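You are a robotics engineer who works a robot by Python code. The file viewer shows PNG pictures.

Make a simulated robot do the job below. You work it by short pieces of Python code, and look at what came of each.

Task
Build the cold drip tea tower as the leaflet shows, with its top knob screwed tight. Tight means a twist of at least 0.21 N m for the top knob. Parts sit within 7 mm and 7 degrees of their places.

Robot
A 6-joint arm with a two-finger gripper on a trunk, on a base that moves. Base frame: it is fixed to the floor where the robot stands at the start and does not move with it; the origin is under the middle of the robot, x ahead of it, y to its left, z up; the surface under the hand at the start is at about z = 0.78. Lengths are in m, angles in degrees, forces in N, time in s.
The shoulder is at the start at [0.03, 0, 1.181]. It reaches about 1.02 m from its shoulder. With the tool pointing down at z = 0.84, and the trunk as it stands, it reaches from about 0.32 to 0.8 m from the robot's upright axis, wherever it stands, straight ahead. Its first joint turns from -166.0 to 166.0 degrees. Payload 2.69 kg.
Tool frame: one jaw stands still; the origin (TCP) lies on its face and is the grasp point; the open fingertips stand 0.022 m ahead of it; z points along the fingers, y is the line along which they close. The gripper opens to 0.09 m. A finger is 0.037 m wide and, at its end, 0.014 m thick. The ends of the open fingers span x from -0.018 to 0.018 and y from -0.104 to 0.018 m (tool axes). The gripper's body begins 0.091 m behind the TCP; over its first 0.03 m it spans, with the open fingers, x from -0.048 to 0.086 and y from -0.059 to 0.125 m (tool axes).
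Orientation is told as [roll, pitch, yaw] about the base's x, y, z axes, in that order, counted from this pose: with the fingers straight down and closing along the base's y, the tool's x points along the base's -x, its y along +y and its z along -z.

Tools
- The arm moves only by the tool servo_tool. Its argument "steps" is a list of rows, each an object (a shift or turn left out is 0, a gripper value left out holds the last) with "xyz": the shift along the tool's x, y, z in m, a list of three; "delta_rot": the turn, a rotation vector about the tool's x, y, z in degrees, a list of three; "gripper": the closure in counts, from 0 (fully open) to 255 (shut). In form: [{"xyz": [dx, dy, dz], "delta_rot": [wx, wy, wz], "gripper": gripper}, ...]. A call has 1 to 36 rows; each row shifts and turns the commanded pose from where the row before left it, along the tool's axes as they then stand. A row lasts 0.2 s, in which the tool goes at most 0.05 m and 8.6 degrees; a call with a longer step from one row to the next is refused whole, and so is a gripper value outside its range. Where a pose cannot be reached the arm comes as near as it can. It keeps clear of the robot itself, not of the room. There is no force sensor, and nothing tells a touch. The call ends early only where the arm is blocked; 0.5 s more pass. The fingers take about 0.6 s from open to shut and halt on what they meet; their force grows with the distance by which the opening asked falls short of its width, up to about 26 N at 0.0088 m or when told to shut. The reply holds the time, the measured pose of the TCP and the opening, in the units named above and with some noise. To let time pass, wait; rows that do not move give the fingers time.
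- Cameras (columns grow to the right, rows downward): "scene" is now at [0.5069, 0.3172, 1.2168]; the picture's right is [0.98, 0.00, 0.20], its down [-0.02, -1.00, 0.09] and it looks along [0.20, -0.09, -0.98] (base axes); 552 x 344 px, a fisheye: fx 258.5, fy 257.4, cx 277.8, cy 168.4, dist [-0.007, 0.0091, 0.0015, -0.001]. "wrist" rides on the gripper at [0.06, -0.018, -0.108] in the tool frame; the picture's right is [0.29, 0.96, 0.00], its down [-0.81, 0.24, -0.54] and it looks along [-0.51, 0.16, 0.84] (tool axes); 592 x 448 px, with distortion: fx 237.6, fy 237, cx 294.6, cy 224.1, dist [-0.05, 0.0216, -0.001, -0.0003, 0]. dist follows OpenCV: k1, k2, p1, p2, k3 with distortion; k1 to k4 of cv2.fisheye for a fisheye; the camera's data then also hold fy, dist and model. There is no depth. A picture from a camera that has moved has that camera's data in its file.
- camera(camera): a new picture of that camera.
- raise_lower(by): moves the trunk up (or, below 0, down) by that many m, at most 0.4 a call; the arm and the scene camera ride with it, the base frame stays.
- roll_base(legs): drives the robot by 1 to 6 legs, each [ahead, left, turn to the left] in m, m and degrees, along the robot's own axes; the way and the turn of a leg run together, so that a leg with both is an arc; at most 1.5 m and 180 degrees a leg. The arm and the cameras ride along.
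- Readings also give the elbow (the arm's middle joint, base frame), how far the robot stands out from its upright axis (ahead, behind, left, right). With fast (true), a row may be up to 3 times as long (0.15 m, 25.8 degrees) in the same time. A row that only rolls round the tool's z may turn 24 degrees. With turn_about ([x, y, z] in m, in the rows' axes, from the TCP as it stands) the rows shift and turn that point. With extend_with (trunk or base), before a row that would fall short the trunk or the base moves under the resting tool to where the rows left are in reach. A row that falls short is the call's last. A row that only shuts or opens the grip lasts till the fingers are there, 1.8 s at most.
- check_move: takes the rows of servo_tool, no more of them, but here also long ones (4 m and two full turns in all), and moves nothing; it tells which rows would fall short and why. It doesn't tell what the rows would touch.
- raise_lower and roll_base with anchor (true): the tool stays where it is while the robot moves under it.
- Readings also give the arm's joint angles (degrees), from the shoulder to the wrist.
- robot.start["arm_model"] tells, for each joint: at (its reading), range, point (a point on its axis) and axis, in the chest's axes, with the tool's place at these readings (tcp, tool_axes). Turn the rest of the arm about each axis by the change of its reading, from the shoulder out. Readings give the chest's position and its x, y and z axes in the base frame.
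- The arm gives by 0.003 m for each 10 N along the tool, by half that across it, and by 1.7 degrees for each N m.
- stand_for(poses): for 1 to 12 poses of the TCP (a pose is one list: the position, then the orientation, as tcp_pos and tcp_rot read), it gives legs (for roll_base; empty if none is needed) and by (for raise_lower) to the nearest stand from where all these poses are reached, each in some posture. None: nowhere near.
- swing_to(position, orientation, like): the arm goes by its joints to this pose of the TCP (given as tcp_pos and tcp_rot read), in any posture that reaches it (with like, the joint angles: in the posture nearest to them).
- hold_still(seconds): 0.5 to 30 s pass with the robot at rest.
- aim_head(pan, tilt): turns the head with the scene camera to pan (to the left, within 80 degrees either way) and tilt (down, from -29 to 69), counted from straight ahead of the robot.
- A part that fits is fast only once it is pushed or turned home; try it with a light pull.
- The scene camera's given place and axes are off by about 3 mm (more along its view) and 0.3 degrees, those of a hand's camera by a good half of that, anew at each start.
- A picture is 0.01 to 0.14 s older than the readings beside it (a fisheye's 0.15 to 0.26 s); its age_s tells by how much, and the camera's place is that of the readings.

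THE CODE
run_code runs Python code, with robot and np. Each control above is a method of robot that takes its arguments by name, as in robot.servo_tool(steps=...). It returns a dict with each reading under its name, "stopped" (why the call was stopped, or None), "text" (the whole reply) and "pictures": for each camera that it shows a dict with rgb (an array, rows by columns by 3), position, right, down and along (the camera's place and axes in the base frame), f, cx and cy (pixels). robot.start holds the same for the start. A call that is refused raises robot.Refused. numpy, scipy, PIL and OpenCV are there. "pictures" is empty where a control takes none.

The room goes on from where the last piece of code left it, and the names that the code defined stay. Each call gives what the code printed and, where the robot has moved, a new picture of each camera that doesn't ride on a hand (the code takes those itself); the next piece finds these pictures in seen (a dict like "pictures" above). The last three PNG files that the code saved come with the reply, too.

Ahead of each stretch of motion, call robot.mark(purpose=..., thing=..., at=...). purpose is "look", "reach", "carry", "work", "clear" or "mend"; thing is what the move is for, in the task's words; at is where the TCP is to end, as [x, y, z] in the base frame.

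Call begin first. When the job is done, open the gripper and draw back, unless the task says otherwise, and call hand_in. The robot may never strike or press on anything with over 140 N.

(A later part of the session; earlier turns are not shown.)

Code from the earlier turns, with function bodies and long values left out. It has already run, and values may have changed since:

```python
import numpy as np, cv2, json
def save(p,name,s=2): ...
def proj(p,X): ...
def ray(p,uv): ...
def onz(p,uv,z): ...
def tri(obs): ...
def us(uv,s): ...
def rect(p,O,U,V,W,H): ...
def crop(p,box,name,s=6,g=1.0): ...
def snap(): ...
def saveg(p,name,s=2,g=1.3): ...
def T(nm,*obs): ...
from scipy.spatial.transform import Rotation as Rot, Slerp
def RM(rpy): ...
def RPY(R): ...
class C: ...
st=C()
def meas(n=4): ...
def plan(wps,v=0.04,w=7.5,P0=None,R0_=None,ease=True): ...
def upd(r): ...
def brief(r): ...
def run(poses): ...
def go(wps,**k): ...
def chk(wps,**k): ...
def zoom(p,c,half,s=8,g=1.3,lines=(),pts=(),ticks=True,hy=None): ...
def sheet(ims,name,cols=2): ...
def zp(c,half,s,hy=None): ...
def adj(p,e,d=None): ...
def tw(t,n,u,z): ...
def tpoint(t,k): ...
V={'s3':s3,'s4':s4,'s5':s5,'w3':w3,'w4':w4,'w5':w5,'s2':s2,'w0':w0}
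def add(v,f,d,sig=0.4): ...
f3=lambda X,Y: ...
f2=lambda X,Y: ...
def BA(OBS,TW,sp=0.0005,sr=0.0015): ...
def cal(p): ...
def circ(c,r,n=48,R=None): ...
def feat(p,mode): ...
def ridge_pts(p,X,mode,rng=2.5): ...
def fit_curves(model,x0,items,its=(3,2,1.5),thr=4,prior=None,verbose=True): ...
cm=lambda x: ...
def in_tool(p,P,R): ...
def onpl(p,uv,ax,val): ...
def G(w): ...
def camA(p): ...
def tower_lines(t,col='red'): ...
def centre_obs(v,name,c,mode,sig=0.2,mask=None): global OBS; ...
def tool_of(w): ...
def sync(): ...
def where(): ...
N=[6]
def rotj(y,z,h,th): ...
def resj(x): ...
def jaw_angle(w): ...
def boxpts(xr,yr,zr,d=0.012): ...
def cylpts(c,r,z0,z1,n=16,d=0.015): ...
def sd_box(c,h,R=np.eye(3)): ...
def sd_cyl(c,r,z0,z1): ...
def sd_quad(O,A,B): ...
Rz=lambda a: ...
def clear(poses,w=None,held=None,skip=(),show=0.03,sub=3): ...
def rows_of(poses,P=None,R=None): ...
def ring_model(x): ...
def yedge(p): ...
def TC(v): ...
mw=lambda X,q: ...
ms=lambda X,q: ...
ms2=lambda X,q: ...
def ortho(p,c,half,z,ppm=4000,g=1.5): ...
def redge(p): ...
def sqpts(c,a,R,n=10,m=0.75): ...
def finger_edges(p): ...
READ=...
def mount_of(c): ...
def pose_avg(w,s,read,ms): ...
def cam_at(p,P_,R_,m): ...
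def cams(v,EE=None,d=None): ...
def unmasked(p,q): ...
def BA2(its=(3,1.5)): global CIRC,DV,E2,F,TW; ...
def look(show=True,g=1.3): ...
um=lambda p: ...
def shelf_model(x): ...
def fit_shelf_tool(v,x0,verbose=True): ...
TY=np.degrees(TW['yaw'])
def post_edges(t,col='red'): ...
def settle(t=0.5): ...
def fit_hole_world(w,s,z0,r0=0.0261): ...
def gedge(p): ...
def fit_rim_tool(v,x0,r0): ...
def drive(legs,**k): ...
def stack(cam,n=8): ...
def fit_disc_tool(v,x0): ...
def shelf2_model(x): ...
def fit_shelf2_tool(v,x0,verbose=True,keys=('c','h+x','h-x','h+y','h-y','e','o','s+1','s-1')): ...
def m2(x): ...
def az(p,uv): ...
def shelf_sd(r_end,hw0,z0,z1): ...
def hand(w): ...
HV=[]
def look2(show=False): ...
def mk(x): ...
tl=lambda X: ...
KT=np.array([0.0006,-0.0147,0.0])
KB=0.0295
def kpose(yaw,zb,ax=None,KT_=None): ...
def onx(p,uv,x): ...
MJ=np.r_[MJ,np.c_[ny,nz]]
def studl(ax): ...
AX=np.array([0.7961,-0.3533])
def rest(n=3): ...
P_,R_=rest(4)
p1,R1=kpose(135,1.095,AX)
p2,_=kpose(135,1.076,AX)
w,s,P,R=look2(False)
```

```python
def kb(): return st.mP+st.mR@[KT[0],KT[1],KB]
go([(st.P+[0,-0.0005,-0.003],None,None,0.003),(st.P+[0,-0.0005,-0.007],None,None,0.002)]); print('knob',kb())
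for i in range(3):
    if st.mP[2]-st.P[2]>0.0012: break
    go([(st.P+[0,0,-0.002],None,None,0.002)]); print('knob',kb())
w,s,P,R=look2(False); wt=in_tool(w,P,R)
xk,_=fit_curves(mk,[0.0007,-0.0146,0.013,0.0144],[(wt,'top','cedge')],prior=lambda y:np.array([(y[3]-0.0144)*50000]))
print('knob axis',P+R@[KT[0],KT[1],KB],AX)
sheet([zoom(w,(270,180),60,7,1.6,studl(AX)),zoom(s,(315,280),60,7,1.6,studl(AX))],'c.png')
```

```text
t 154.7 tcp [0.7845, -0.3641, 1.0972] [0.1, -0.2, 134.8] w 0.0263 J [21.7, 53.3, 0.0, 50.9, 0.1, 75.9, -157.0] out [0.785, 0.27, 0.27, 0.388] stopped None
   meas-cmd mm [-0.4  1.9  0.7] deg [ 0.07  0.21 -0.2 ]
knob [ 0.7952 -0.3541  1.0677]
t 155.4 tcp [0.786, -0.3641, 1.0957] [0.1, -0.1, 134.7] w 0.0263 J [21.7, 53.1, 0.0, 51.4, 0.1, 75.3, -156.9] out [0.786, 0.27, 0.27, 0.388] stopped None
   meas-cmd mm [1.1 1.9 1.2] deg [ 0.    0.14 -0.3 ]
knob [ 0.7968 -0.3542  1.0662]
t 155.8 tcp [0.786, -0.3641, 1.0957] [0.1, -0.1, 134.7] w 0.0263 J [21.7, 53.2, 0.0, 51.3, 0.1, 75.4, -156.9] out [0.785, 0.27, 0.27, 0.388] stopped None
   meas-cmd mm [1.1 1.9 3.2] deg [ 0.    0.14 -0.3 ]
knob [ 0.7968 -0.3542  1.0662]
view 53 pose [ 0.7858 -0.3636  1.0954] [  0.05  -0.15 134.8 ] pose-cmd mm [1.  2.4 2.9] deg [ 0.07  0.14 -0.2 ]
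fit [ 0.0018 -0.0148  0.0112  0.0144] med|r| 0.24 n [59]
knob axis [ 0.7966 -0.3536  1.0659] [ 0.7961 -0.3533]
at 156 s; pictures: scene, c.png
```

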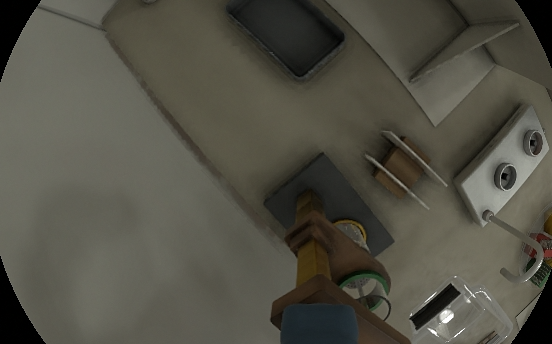

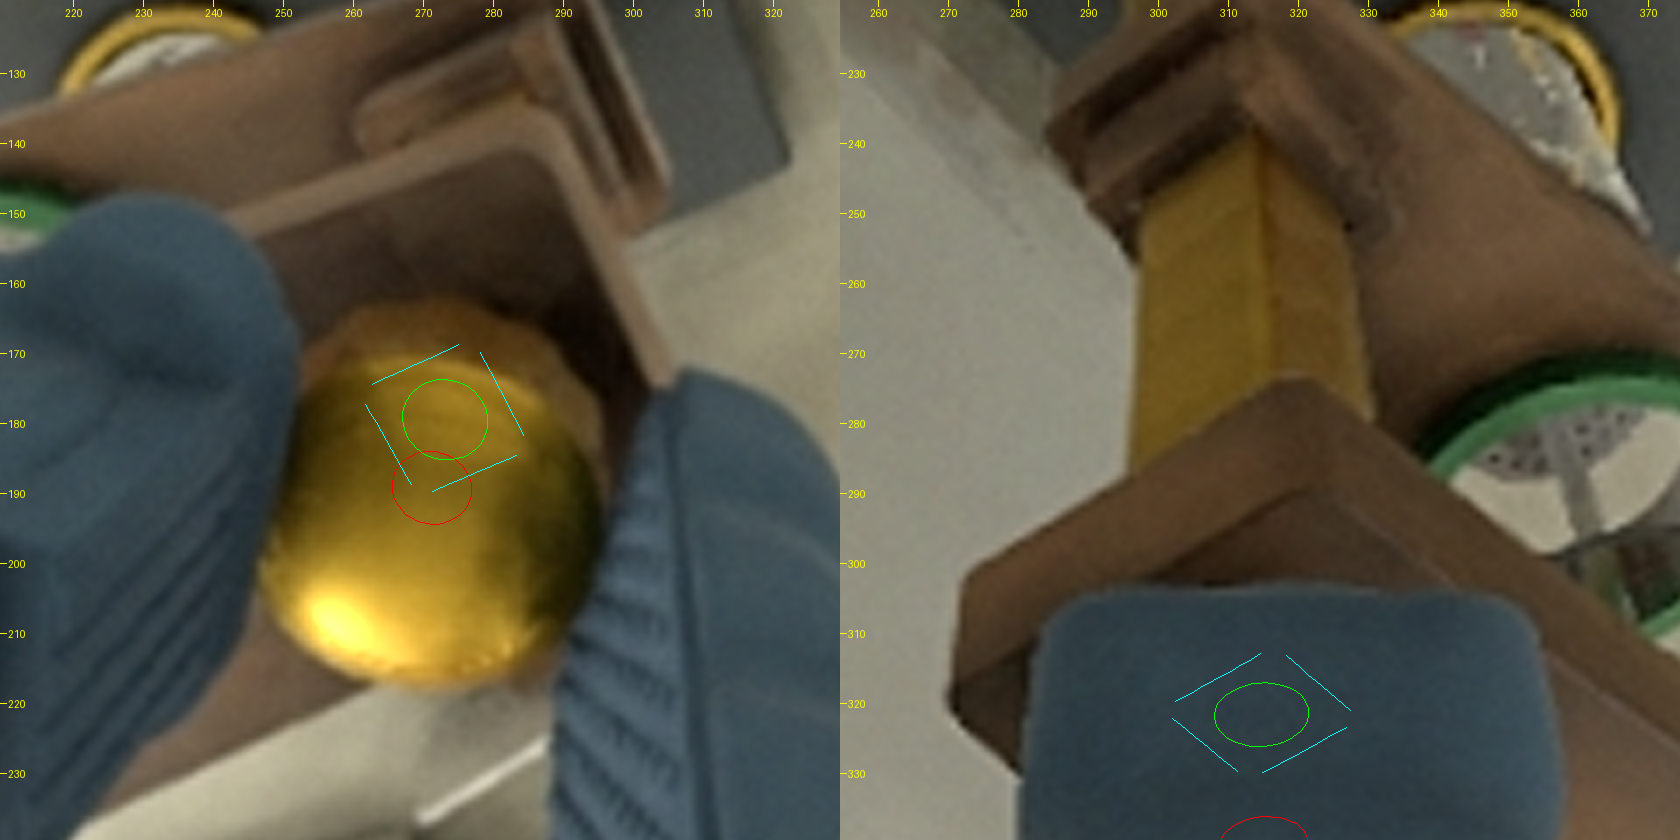

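```python
def yaw_of(R_): return RPY(R_)[2]
def trows(deg,dz=0.0,step=15,g=None):
    n=max(1,int(np.ceil(abs(deg)/step-1e-9))); rows=[]
    for i in range(n):
        d={'delta_rot':[0,0,deg/n]}
        if dz: d['xyz']=[0,0,dz/n]
        if g is not None and i==0: d['gripper']=g
        rows.append(d)
    return rows
def turn(rows,piv=None,quiet=False):
    piv=np.array(KT if piv is None else piv,float)
    r=robot.servo_tool(steps=rows,turn_about=[float(v) for v in piv]); upd(r)
    c=st.P+st.R@piv; R_=st.R.copy()
    for d in rows:
        c=c+R_@np.array(d.get('xyz',[0,0,0]),float); R_=R_@Rot.from_rotvec(d.get('delta_rot',[0,0,0]),degrees=True).as_matrix()
        if 'gripper' in d: st.g=d['gripper']
    st.R=R_; st.P=c-R_@piv
    if r['stopped'] or 'short' in r['text']: print(r['text'])
    if not quiet: brief(r); print('   knob',kb())
    return r
robot.mark(purpose='work',thing='top knob',at=[float(v) for v in kpose(-10,1.065,AX)[0]])
turn(trows(145,0,8.5)); settle()
w,s,P,R=look2(True); wt=in_tool(w,P,R)
xk,_=fit_curves(mk,[0.0007,-0.0146,0.013,0.0144],[(wt,'top','cedge')],prior=lambda y:np.array([(y[3]-0.0144)*50000]))
print('knob axis',P+R@[KT[0],KT[1],KB],AX)
```

```text
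t 159.8 tcp [0.7994, -0.3399, 1.0952] [0.0, 0.0, -9.7] w 0.0263 J [19.5, 54.1, 0.0, 49.8, -0.1, 76.0, -10.1] out [0.774, 0.27, 0.27, 0.305] stopped None
   meas-cmd mm [0.6 1.7 2.7] deg [0.  0.  0.3]
   knob [ 0.7963 -0.3543  1.0657]
t 160.3 tcp [0.7994, -0.3399, 1.0952] [0.1, 0.0, -9.7] w 0.0263 J [19.5, 54.0, 0.0, 49.8, 0.0, 76.0, -10.1] out [0.774, 0.27, 0.27, 0.305] stopped None
   meas-cmd mm [0.6 1.7 2.7] deg [ 0.1  -0.02  0.3 ]
view 54 pose [ 0.7987 -0.339   1.0946] [-0.    0.04 -9.71] pose-cmd mm [-0.2  2.6  2.1] deg [0.   0.04 0.29]
fit [ 0.0019 -0.0147  0.0111  0.0144] med|r| 0.1 n [61]
knob axis [ 0.7956 -0.3534  1.0651] [ 0.7961 -0.3533]
at 160 s; pictures: scene, a.png, b.png
```

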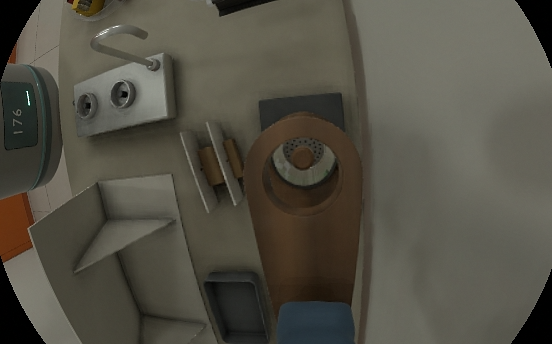

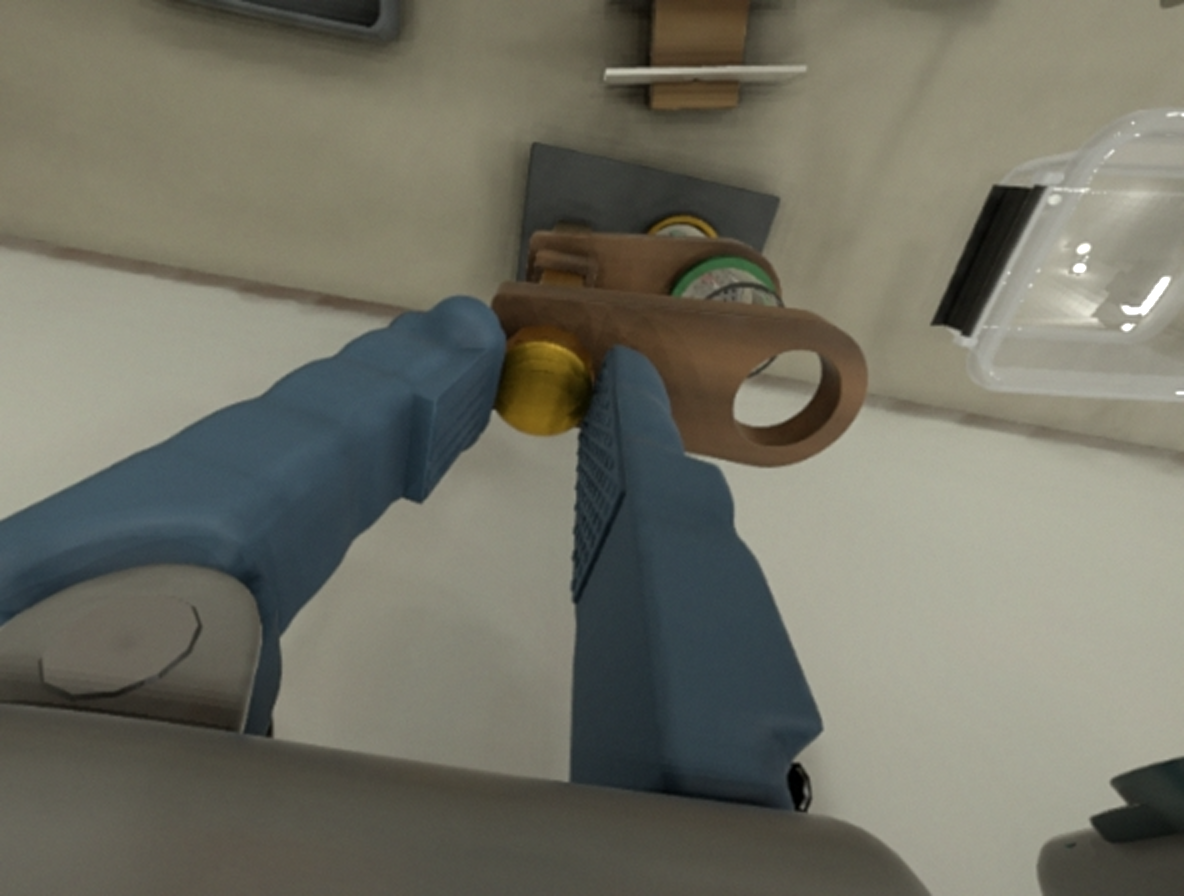

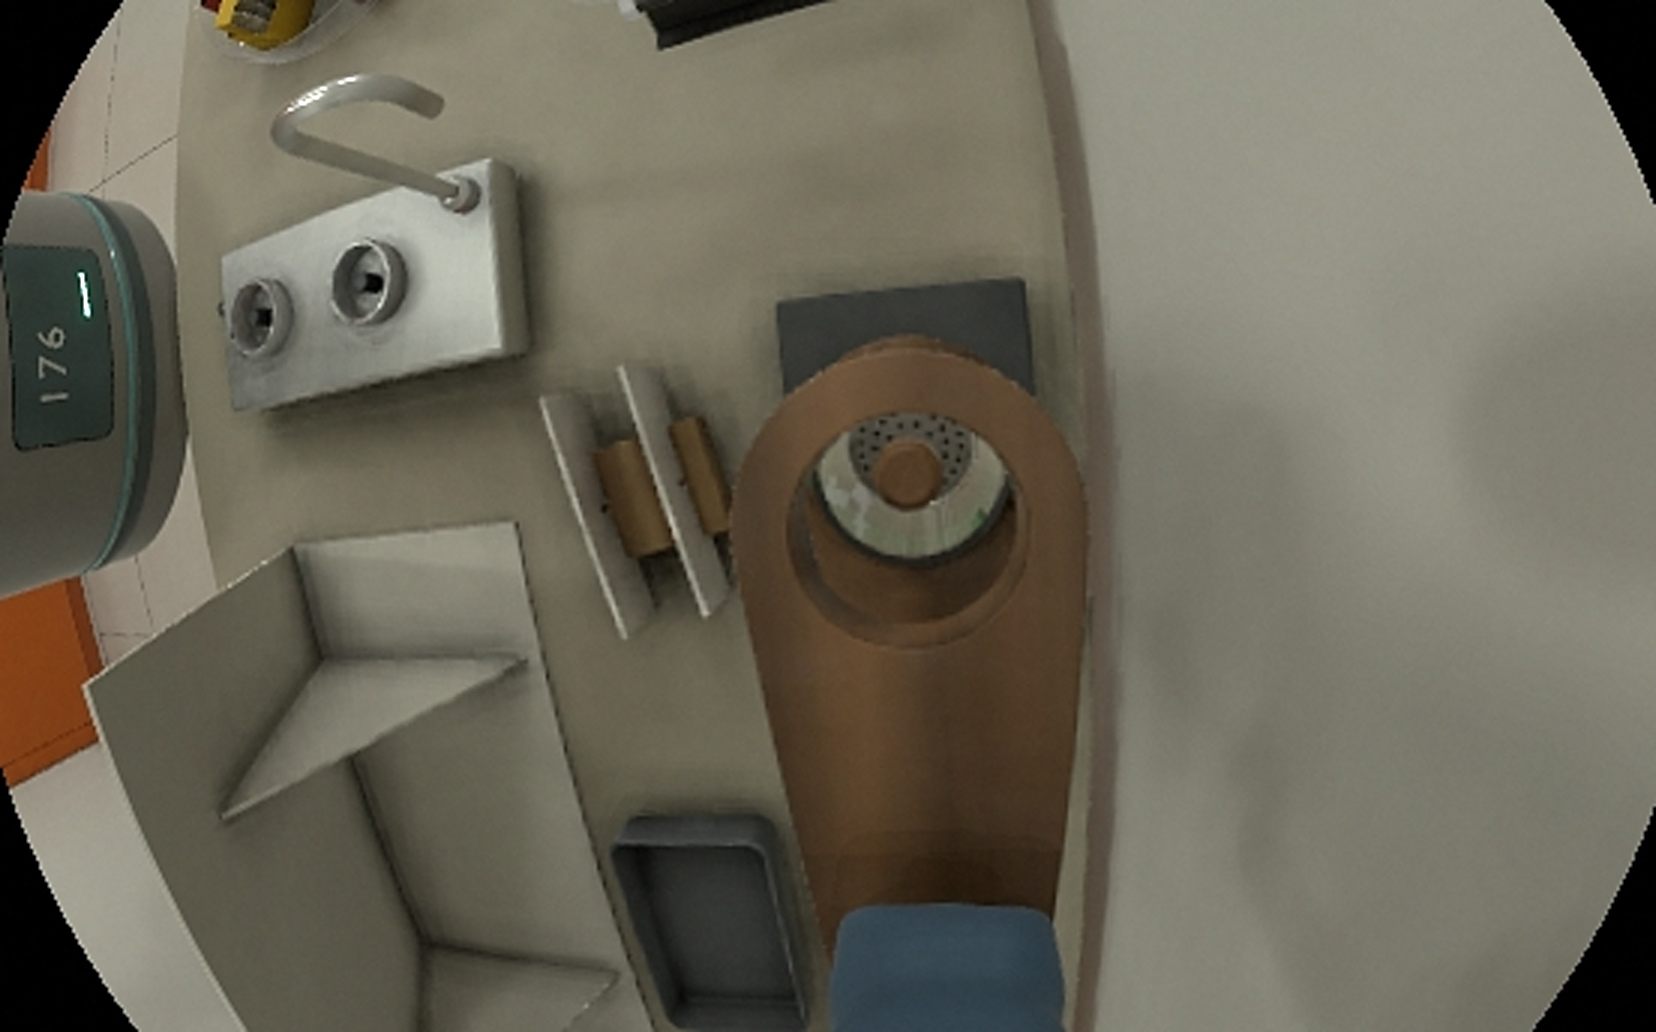

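```python
for v in HV:
    P_,R_=pose_avg(V['w%d'%v],V['s%d'%v],READ[v],None); p=V['s%d'%v]
    A=R_.T@camA(p); print(v,np.round(R_.T@(p['position']-P_),4),np.round(Rot.from_matrix(A@st.head[1].T).as_rotvec(degrees=True),2),p.get('age_s'))
print(st.r['text'])
ims=[zoom(V['s%d'%v],(318,315),50,5,1.8,hy=29) for v in (48,50,53,54)]
sheet(ims,'c.png',2)
```

```text
47 [ 0.0097  0.0985 -0.0714] [-0.04 -0.02  0.07] 0.192
48 [ 0.0089  0.0993 -0.0716] [-0.03  0.    0.06] 0.19
49 [ 0.0103  0.0987 -0.0708] [-0.04  0.05 -0.01] 0.172
50 [ 0.0096  0.0983 -0.0707] [-0.02 -0.08  0.03] 0.169
51 [ 0.0099  0.0992 -0.0704] [ 0.03 -0.   -0.04] 0.167
52 [ 0.0097  0.099  -0.0708] [ 0.01 -0.06 -0.02] 0.182
53 [ 0.0099  0.0988 -0.0698] [ 0.09  0.   -0.09] 0.17
54 [ 0.0098  0.0993 -0.0704] [ 0.01  0.11 -0.  ] 0.193
t: 160.3
tcp_pos: [0.7994, -0.3399, 1.0952]
tcp_rot: [0.1, 0.0, -9.7]
grip_width: 0.0263
joint angles: [19.5, 54.0, 0.0, 49.8, 0.0, 76.0, -10.1]
elbow: [0.4424, -0.211, 1.3881]
trunk travel left (down, up): [-0.25, 0.29]
robot x, y, heading: [0.0821, -0.0905, -0.4]
stands out: [0.774, 0.27, 0.27, 0.305]
chest position: [0.0868, -0.092, 1.1808]
chest axes: [[1.0, -0.0064, -0.0036], [0.0064, 1.0, 0.0008], [0.0036, -0.0008, 1.0]]
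head pan, tilt: [5.9, 10.1]
at 160 s; pictures: c.png
```

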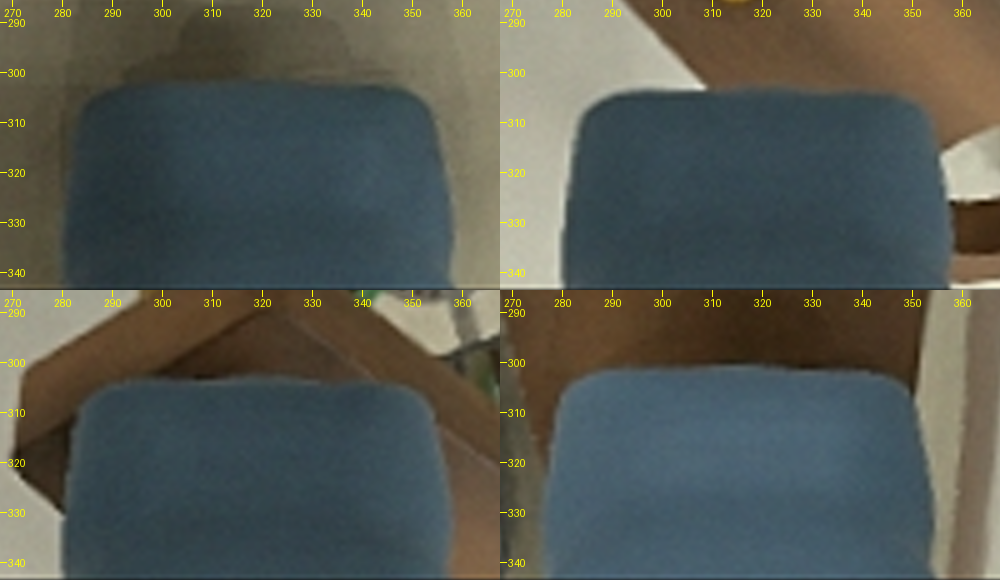

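```python
BO=0.0025
def back(to=146,dz=0.0,close=True):
    y=yaw_of(st.R); rows=[{'gripper':142},{'xyz':[0,BO,0]}]+trows(-(to-y),0,24)+[{'xyz':[0,-BO,dz]}]
    if close: rows+=[{'gripper':255}]
    return turn(rows,KT-[0,BO,0])
def knob_z(w,P,R,z0):
    # height of the knob's top rim from the wrist picture, its axis taken at the grip's centre
    wt=in_tool(w,P,R)
    x,_=fit_curves(mk,[KT[0],KT[1],P[2]-z0,0.0144],[(wt,'top','cedge')],its=(4,2,1.5),prior=lambda y:np.array([(y[3]-0.0144)*50000,(y[0]-0.0012)*50000]),verbose=False)
    print('knob top: tool',x[:3],'z',round(P[2]-x[2],4)); return P[2]-x[2]
z54=knob_z(w,P,R,1.082)
robot.mark(purpose='work',thing='top knob',at=[float(v) for v in kpose(-20,1.062,AX)[0]])
back(146)
w,s,P,R=look2(False); z55=knob_z(w,P,R,1.082)
sheet([zoom(V['w54'],(270,180),60,7,1.6),zoom(w,(270,180),60,7,1.6)],'c.png')
```

```text
knob top: tool [ 0.0012 -0.0147  0.0125] z 1.0821
Traceback (most recent call last):
  File "code104", line 14, in <module>
    back(146)
    ~~~~^^^^^
  File "code104", line 6, in back
    return turn(rows,KT-[0,BO,0])
  File "code102", line 13, in turn
    r=robot.servo_tool(steps=rows,turn_about=[float(v) for v in piv]); upd(r)
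Refused: row 3 steps farther than a row can; nothing moved
at 160 s; pictures: scene
```

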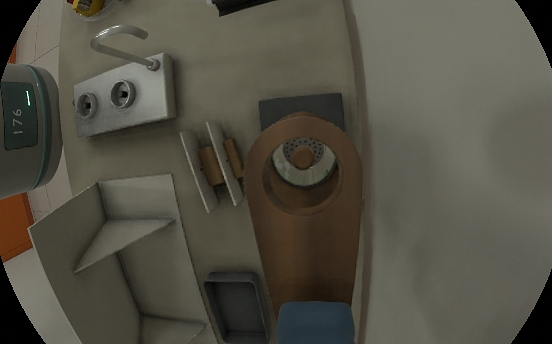

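```python
def turn(rows,piv=None,quiet=False,fast=False):
    piv=np.array(KT if piv is None else piv,float)
    r=robot.servo_tool(steps=rows,turn_about=[float(v) for v in piv],**({'fast':True} if fast else {})); upd(r)
    c=st.P+st.R@piv; R_=st.R.copy()
    for d in rows:
        c=c+R_@np.array(d.get('xyz',[0,0,0]),float); R_=R_@Rot.from_rotvec(d.get('delta_rot',[0,0,0]),degrees=True).as_matrix()
        if 'gripper' in d: st.g=d['gripper']
    st.R=R_; st.P=c-R_@piv
    if r['stopped'] or 'short' in r['text']: print(r['text'])
    if not quiet: brief(r); print('   knob',kb())
    return r
def back(to=146,dz=0.0,close=True,step=16,quiet=False):
    y=yaw_of(st.R); rows=[{'gripper':142},{'xyz':[0,BO,0]}]+trows(-(to-y),0,step)+[{'xyz':[0,-BO,dz]}]
    if close: rows+=[{'gripper':255}]
    return turn(rows,KT-[0,BO,0],fast=True,quiet=quiet)
back(146)
w,s,P,R=look2(False); z55=knob_z(w,P,R,1.082)
sheet([zoom(V['w54'],(270,180),60,7,1.6),zoom(w,(270,180),60,7,1.6)],'c.png')
```

```text
t 163.6 tcp [0.7875, -0.3649, 1.0926] [0.5, 0.1, 146.2] w 0.0285 J [21.6, 53.6, 0.0, 51.0, -0.3, 75.2, -168.2] out [0.791, 0.27, 0.27, 0.396] stopped None
   meas-cmd mm [0.5 3.  0.1] deg [-0.47  0.2   0.2 ]
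   knob [ 0.7961 -0.3533  1.063 ]
view 55 pose [ 0.7878 -0.3648  1.092 ] [  0.38   0.06 146.26] pose-cmd mm [ 0.8  3.  -0.5] deg [-0.34  0.16  0.26]
knob top: tool [ 0.0024 -0.0146  0.0087] z 1.0833
at 164 s; pictures: scene, c.png
```

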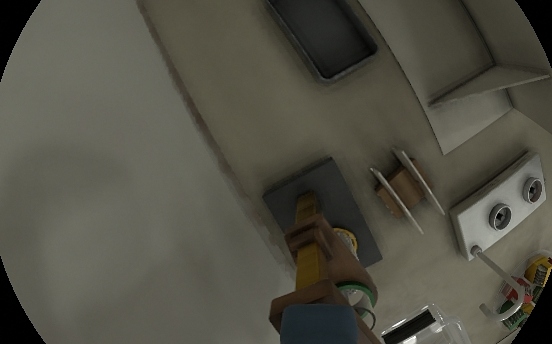

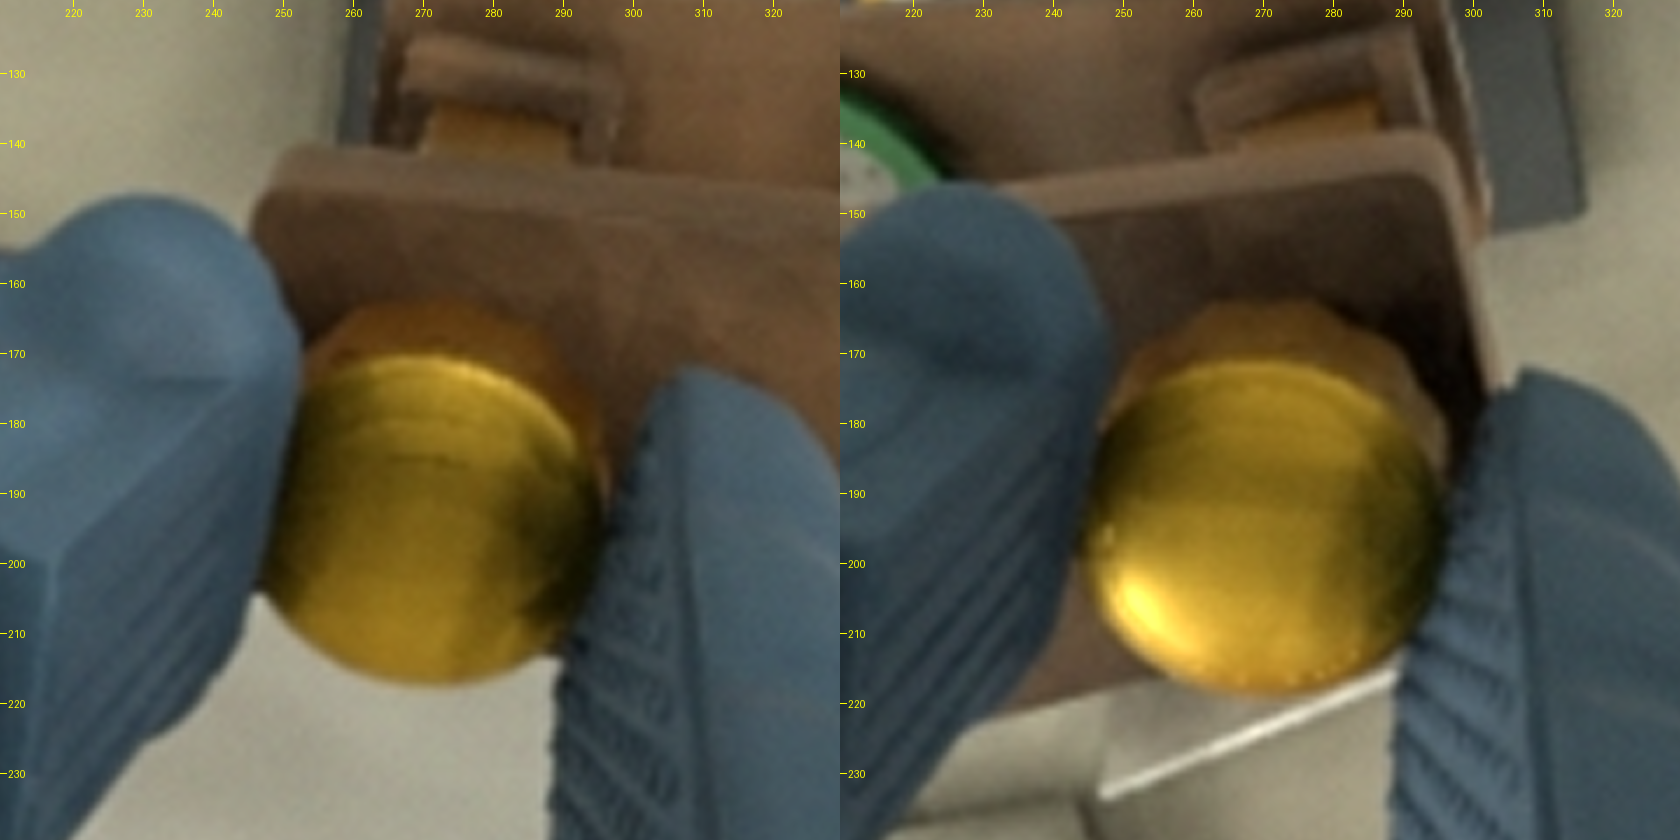

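```python
turn(trows(166,0.002,12),fast=True)
w,s,P,R=look2(False); z56=knob_z(w,P,R,1.082)
sheet([zoom(V['w54'],(270,180),60,7,1.6),zoom(w,(270,180),60,7,1.6)],'c.png')
```

```text
t 166.8 tcp [0.8015, -0.3394, 1.0912] [0.1, 0.2, -20.2] w 0.0285 J [19.6, 54.9, 0.0, 48.7, 0.2, 76.4, 0.3] out [0.797, 0.27, 0.27, 0.308] stopped None
   meas-cmd mm [0.2 3.  0.7] deg [ 0.16  0.15 -0.2 ]
   knob [ 0.7958 -0.3529  1.0617]
view 56 pose [ 0.8016 -0.3398  1.091 ] [  0.19   0.25 -20.2 ] pose-cmd mm [0.3 2.6 0.5] deg [ 0.27  0.17 -0.2 ]
knob top: tool [ 0.0027 -0.0147  0.0083] z 1.0827
at 167 s; pictures: scene, c.png
```

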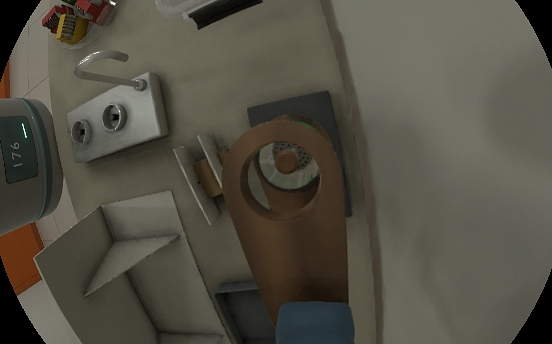

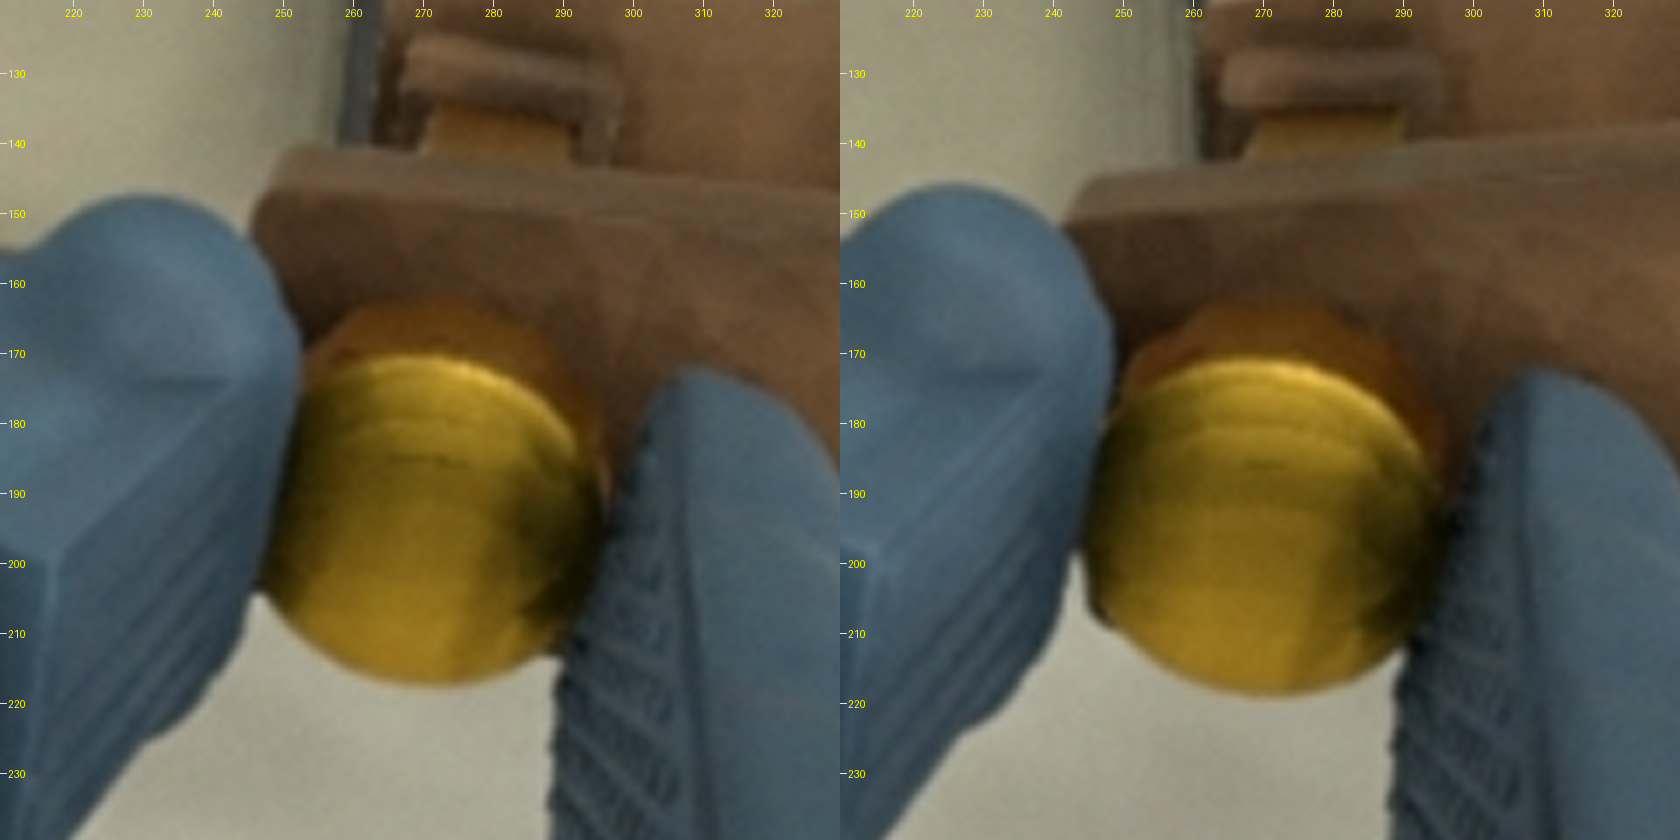

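```python
LOG=[]
def stroke(z0,dz=0.001,to=-20):
    back(146,dz=st.P[2]-z0,quiet=True); a=st.mP[2]-st.P[2]; za=st.mP[2]; wa=st.w
    w_,s_,P_,R_=look2(False); va=N[0]
    turn(trows(146-to,dz,12),fast=True,quiet=True)
    w_,s_,P_,R_=look2(False)
    print('stroke: w',wa,st.w,'z',za,'->',st.mP[2],'yaw lag',round(st.r['tcp_rot'][2]-to,2),'J7',st.r['joint angles'][6],'t',st.r['t'])
    LOG.append((va,N[0])); return w_,s_,P_,R_
for i in range(2): w,s,P,R=stroke(1.0905)
sheet([zoom(V['w%d'%v],(270,180),55,5,1.6) for v in (55,57,59,56,58,60)],'c.png',3)
```

```text
view 57 pose [ 0.787  -0.3649  1.0961] [ -0.45   0.05 145.88] pose-cmd mm [-0.   2.9  5.6] deg [ 0.35 -0.29 -0.12]
view 58 pose [ 0.8014 -0.339   1.0903] [ -0.2    0.34 -20.28] pose-cmd mm [0.1 3.4 0.8] deg [-0.07  0.39 -0.28]
stroke: w 0.025 0.0 z 1.0955 -> 1.0902 yaw lag -0.3 J7 0.6 t 174.3
view 59 pose [ 0.788  -0.3647  1.0896] [  0.36  -0.08 145.95] pose-cmd mm [ 1.   3.2 -0.9] deg [-0.25  0.27 -0.05]
view 60 pose [ 0.8012 -0.3402  1.0888] [  0.34   0.2  -20.02] pose-cmd mm [-0.1  2.2 -0.7] deg [ 0.39  0.07 -0.02]
stroke: w 0.0289 0.0289 z 1.0897 -> 1.0886 yaw lag 0.0 J7 0.0 t 181.7
at 182 s; pictures: scene, c.png
```

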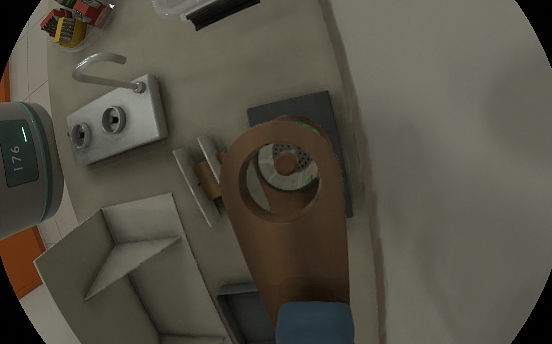

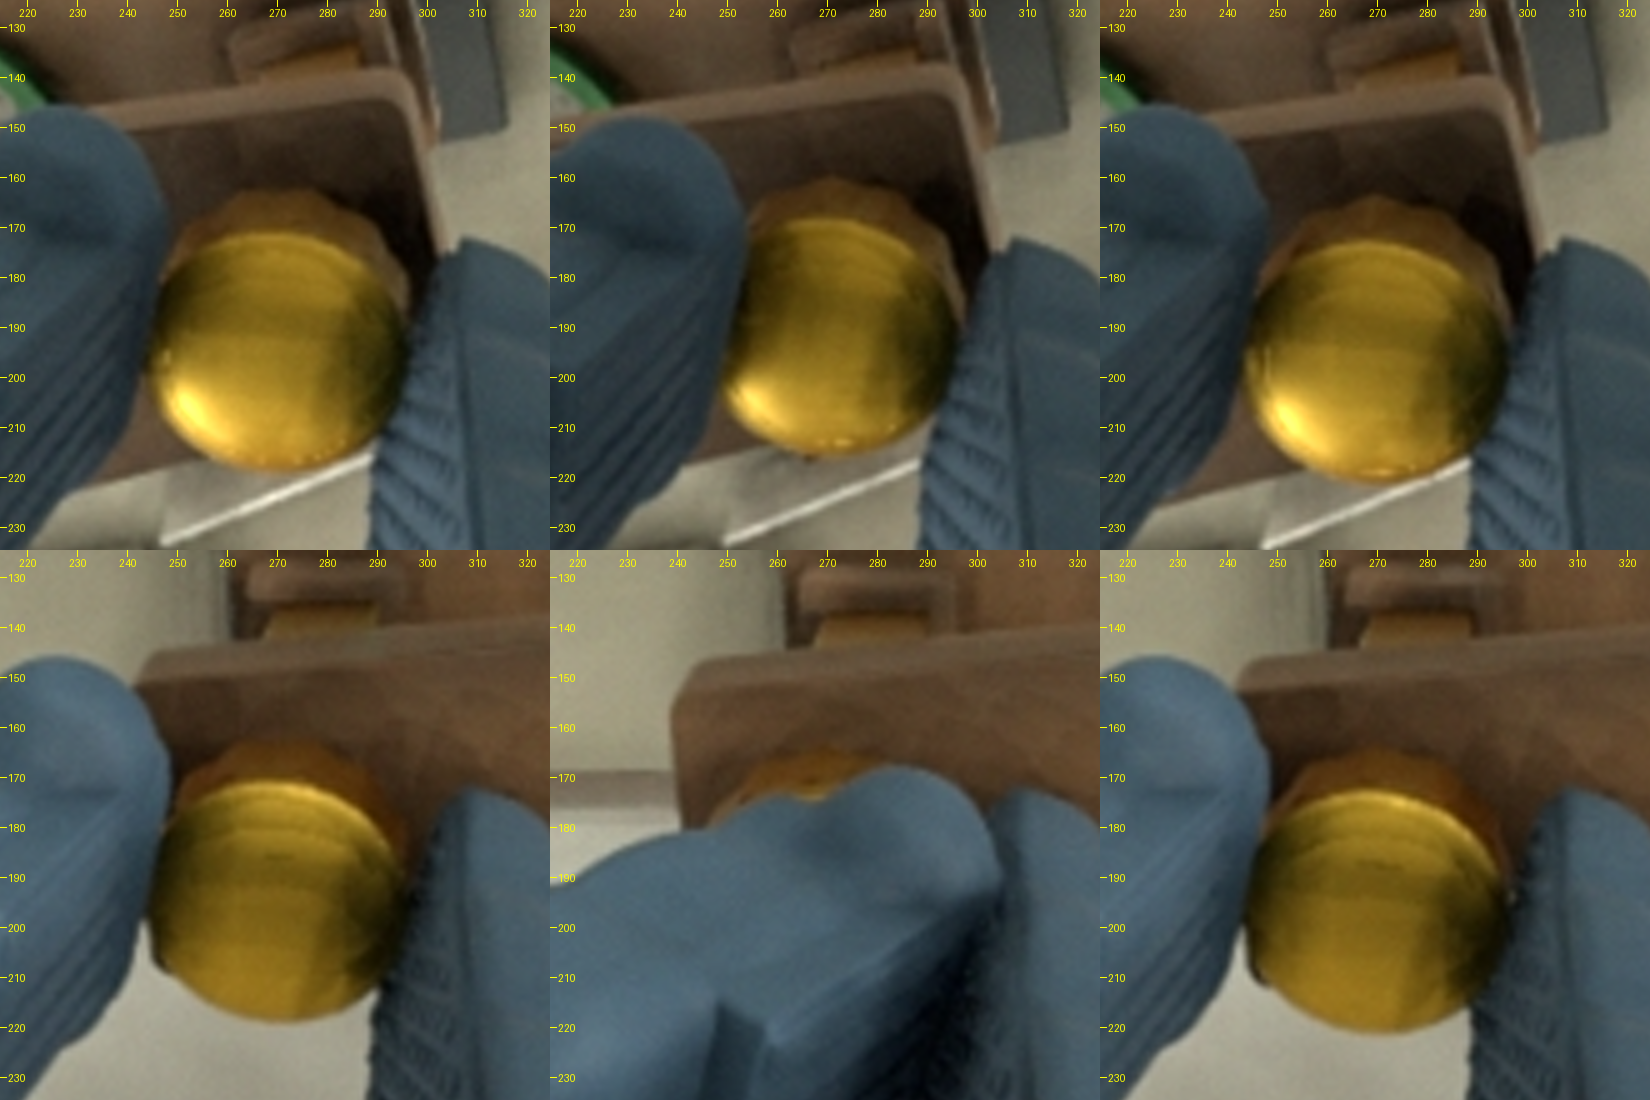

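```python
MJ=MJ[:-3]
robot.mark(purpose='work',thing='top knob',at=[float(v) for v in kpose(-20,1.0825-KB,AX)[0]])
y=yaw_of(st.R); dz=st.P[2]-1.083
turn([{'gripper':142},{'xyz':[0,BO,0]}]+trows(-(146-y),0,16)+[{'xyz':[0,0,dz/2]},{'xyz':[0,-BO,dz/2]}],KT-[0,BO,0],fast=True)
w,s,P,R=look2(False); wo=w
turn([{'gripper':255}])
w,s,P,R=look2(False); knob_z(w,P,R,1.080)
sheet([zoom(wo,(260,190),65,7,1.6),zoom(w,(260,190),65,7,1.6)],'c.png')
```

```text
t 185.4 tcp [0.7858, -0.3677, 1.0838] [0.3, -0.2, 145.7] w 0.0395 J [21.8, 54.2, 0.0, 51.0, -0.3, 74.8, -167.8] out [0.79, 0.27, 0.27, 0.398] stopped None
   meas-cmd mm [-1.2  0.2  0.8] deg [-0.14  0.33 -0.3 ]
   knob [ 0.7944 -0.356   1.0542]
view 61 pose [ 0.7864 -0.3667  1.0844] [  0.3   -0.21 145.7 ] pose-cmd mm [-0.6  1.1  1.4] deg [-0.13  0.34 -0.3 ]
t 185.9 tcp [0.7875, -0.3652, 1.0832] [0.3, -0.4, 145.8] w 0.0292 J [21.7, 54.3, 0.0, 50.9, -0.2, 74.8, -167.8] out [0.791, 0.27, 0.27, 0.397] stopped None
   meas-cmd mm [0.5 2.7 0.2] deg [-0.02  0.5  -0.2 ]
   knob [ 0.796  -0.3534  1.0536]
view 62 pose [ 0.7878 -0.3651  1.0835] [  0.27  -0.33 145.75] pose-cmd mm [0.8 2.7 0.5] deg [-0.04  0.43 -0.25]
knob top: tool [ 0.0024 -0.0148  0.0013] z 1.0822
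at 186 s; pictures: scene, c.png
```

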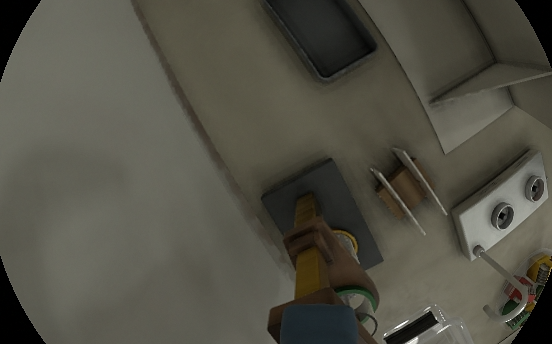

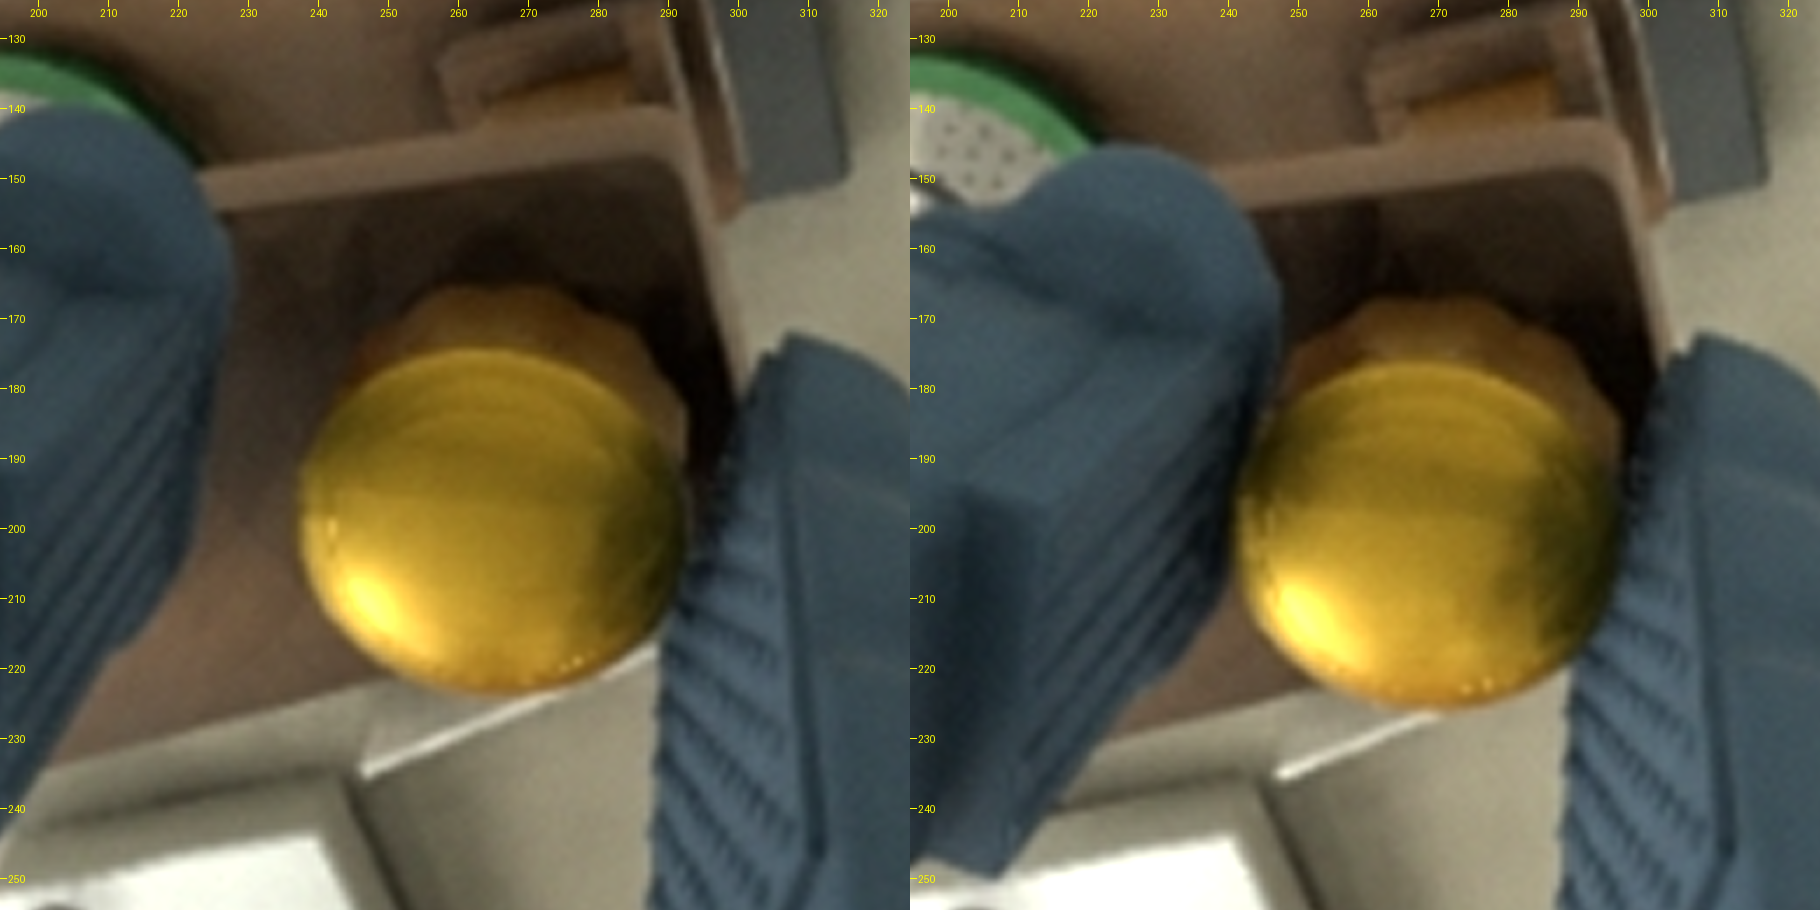

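```python
def shelf_top(tilt=2.5):
    R_=Rz(TY+90)@Rot.from_rotvec([0,np.radians(tilt),0]).as_matrix(); o=np.r_[AX,1.0565]
    u=np.linspace(-0.016,0.03,16); a=np.linspace(-0.016,0.016,14)
    M={'s%+d'%sg:np.stack([u,sg*(0.0217+0.0859*u),0*u],1)@R_.T+o for sg in(1,-1)}
    M['e']=np.stack([-0.0213+0*a,a,0*a],1)@R_.T+o
    return M
def gapfit(v,tilt=2.5,show=False):
    w_,s_,P_,R_=cams(v); yaw=RPY(R_)[2]; side='s-1' if yaw>60 else 's+1'
    M0=shelf_top(tilt)
    def md(x):
        d=np.array([x[0],x[1],0]); M={k:X+d for k,X in M0.items()}; M['top']=circ(np.r_[AX,x[2]]+d,x[3],72); return M
    mside=lambda X,q:(q[:,0]>254)&(q[:,0]<330)&(q[:,1]<165)
    mtop=lambda X,q:(q[:,0]>250)&(q[:,0]<288)
    mtop2=lambda X,q:(q[:,0]>240)&(q[:,0]<292)
    x,data=fit_curves(md,[0,0,1.080,0.0146],[(w_,side,'edge',mside),(w_,'top','cedge',mtop2)],its=(3,2,1.5),thr=3,verbose=False,prior=lambda x:np.array([x[0]*100,x[1]*100]))
    print(v,round(yaw),'d mm',np.round(x[:2]*1000,1),'rim z',round(x[2],4),'r',round(x[3],4),[int(d[4].sum()) for d in data])
    M=md(x); return zoom(w_,(270,180),55,5,1.6,[(M[side],(0,255,0)),(M['e'],(0,255,0)),(M['top'],(255,0,0))])
ims=[gapfit(v) for v in (53,55,57,59,61,62,54,56,60)]
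sheet(ims,'c.png',3)
```

```text
53 135 d mm [-0.1  0.1] rim z 1.0801 r 0.0149 [6, 49]
55 146 d mm [0.2 0. ] rim z 1.0796 r 0.0149 [8, 54]
57 146 d mm [-0.5  0.4] rim z 1.0791 r 0.015 [8, 45]
59 146 d mm [-0.1  0.4] rim z 1.0785 r 0.0149 [7, 58]
61 146 d mm [-0.1  0.3] rim z 1.0778 r 0.015 [6, 54]
62 146 d mm [-0.   0.2] rim z 1.0777 r 0.015 [7, 58]
54 -10 d mm [ 1.4 -0.3] rim z 1.0769 r 0.0152 [10, 48]
56 -20 d mm [ 0.8 -0.2] rim z 1.0767 r 0.0151 [9, 56]
60 -20 d mm [ 1.1 -0.6] rim z 1.0757 r 0.0152 [12, 55]
at 186 s; pictures: c.png
```

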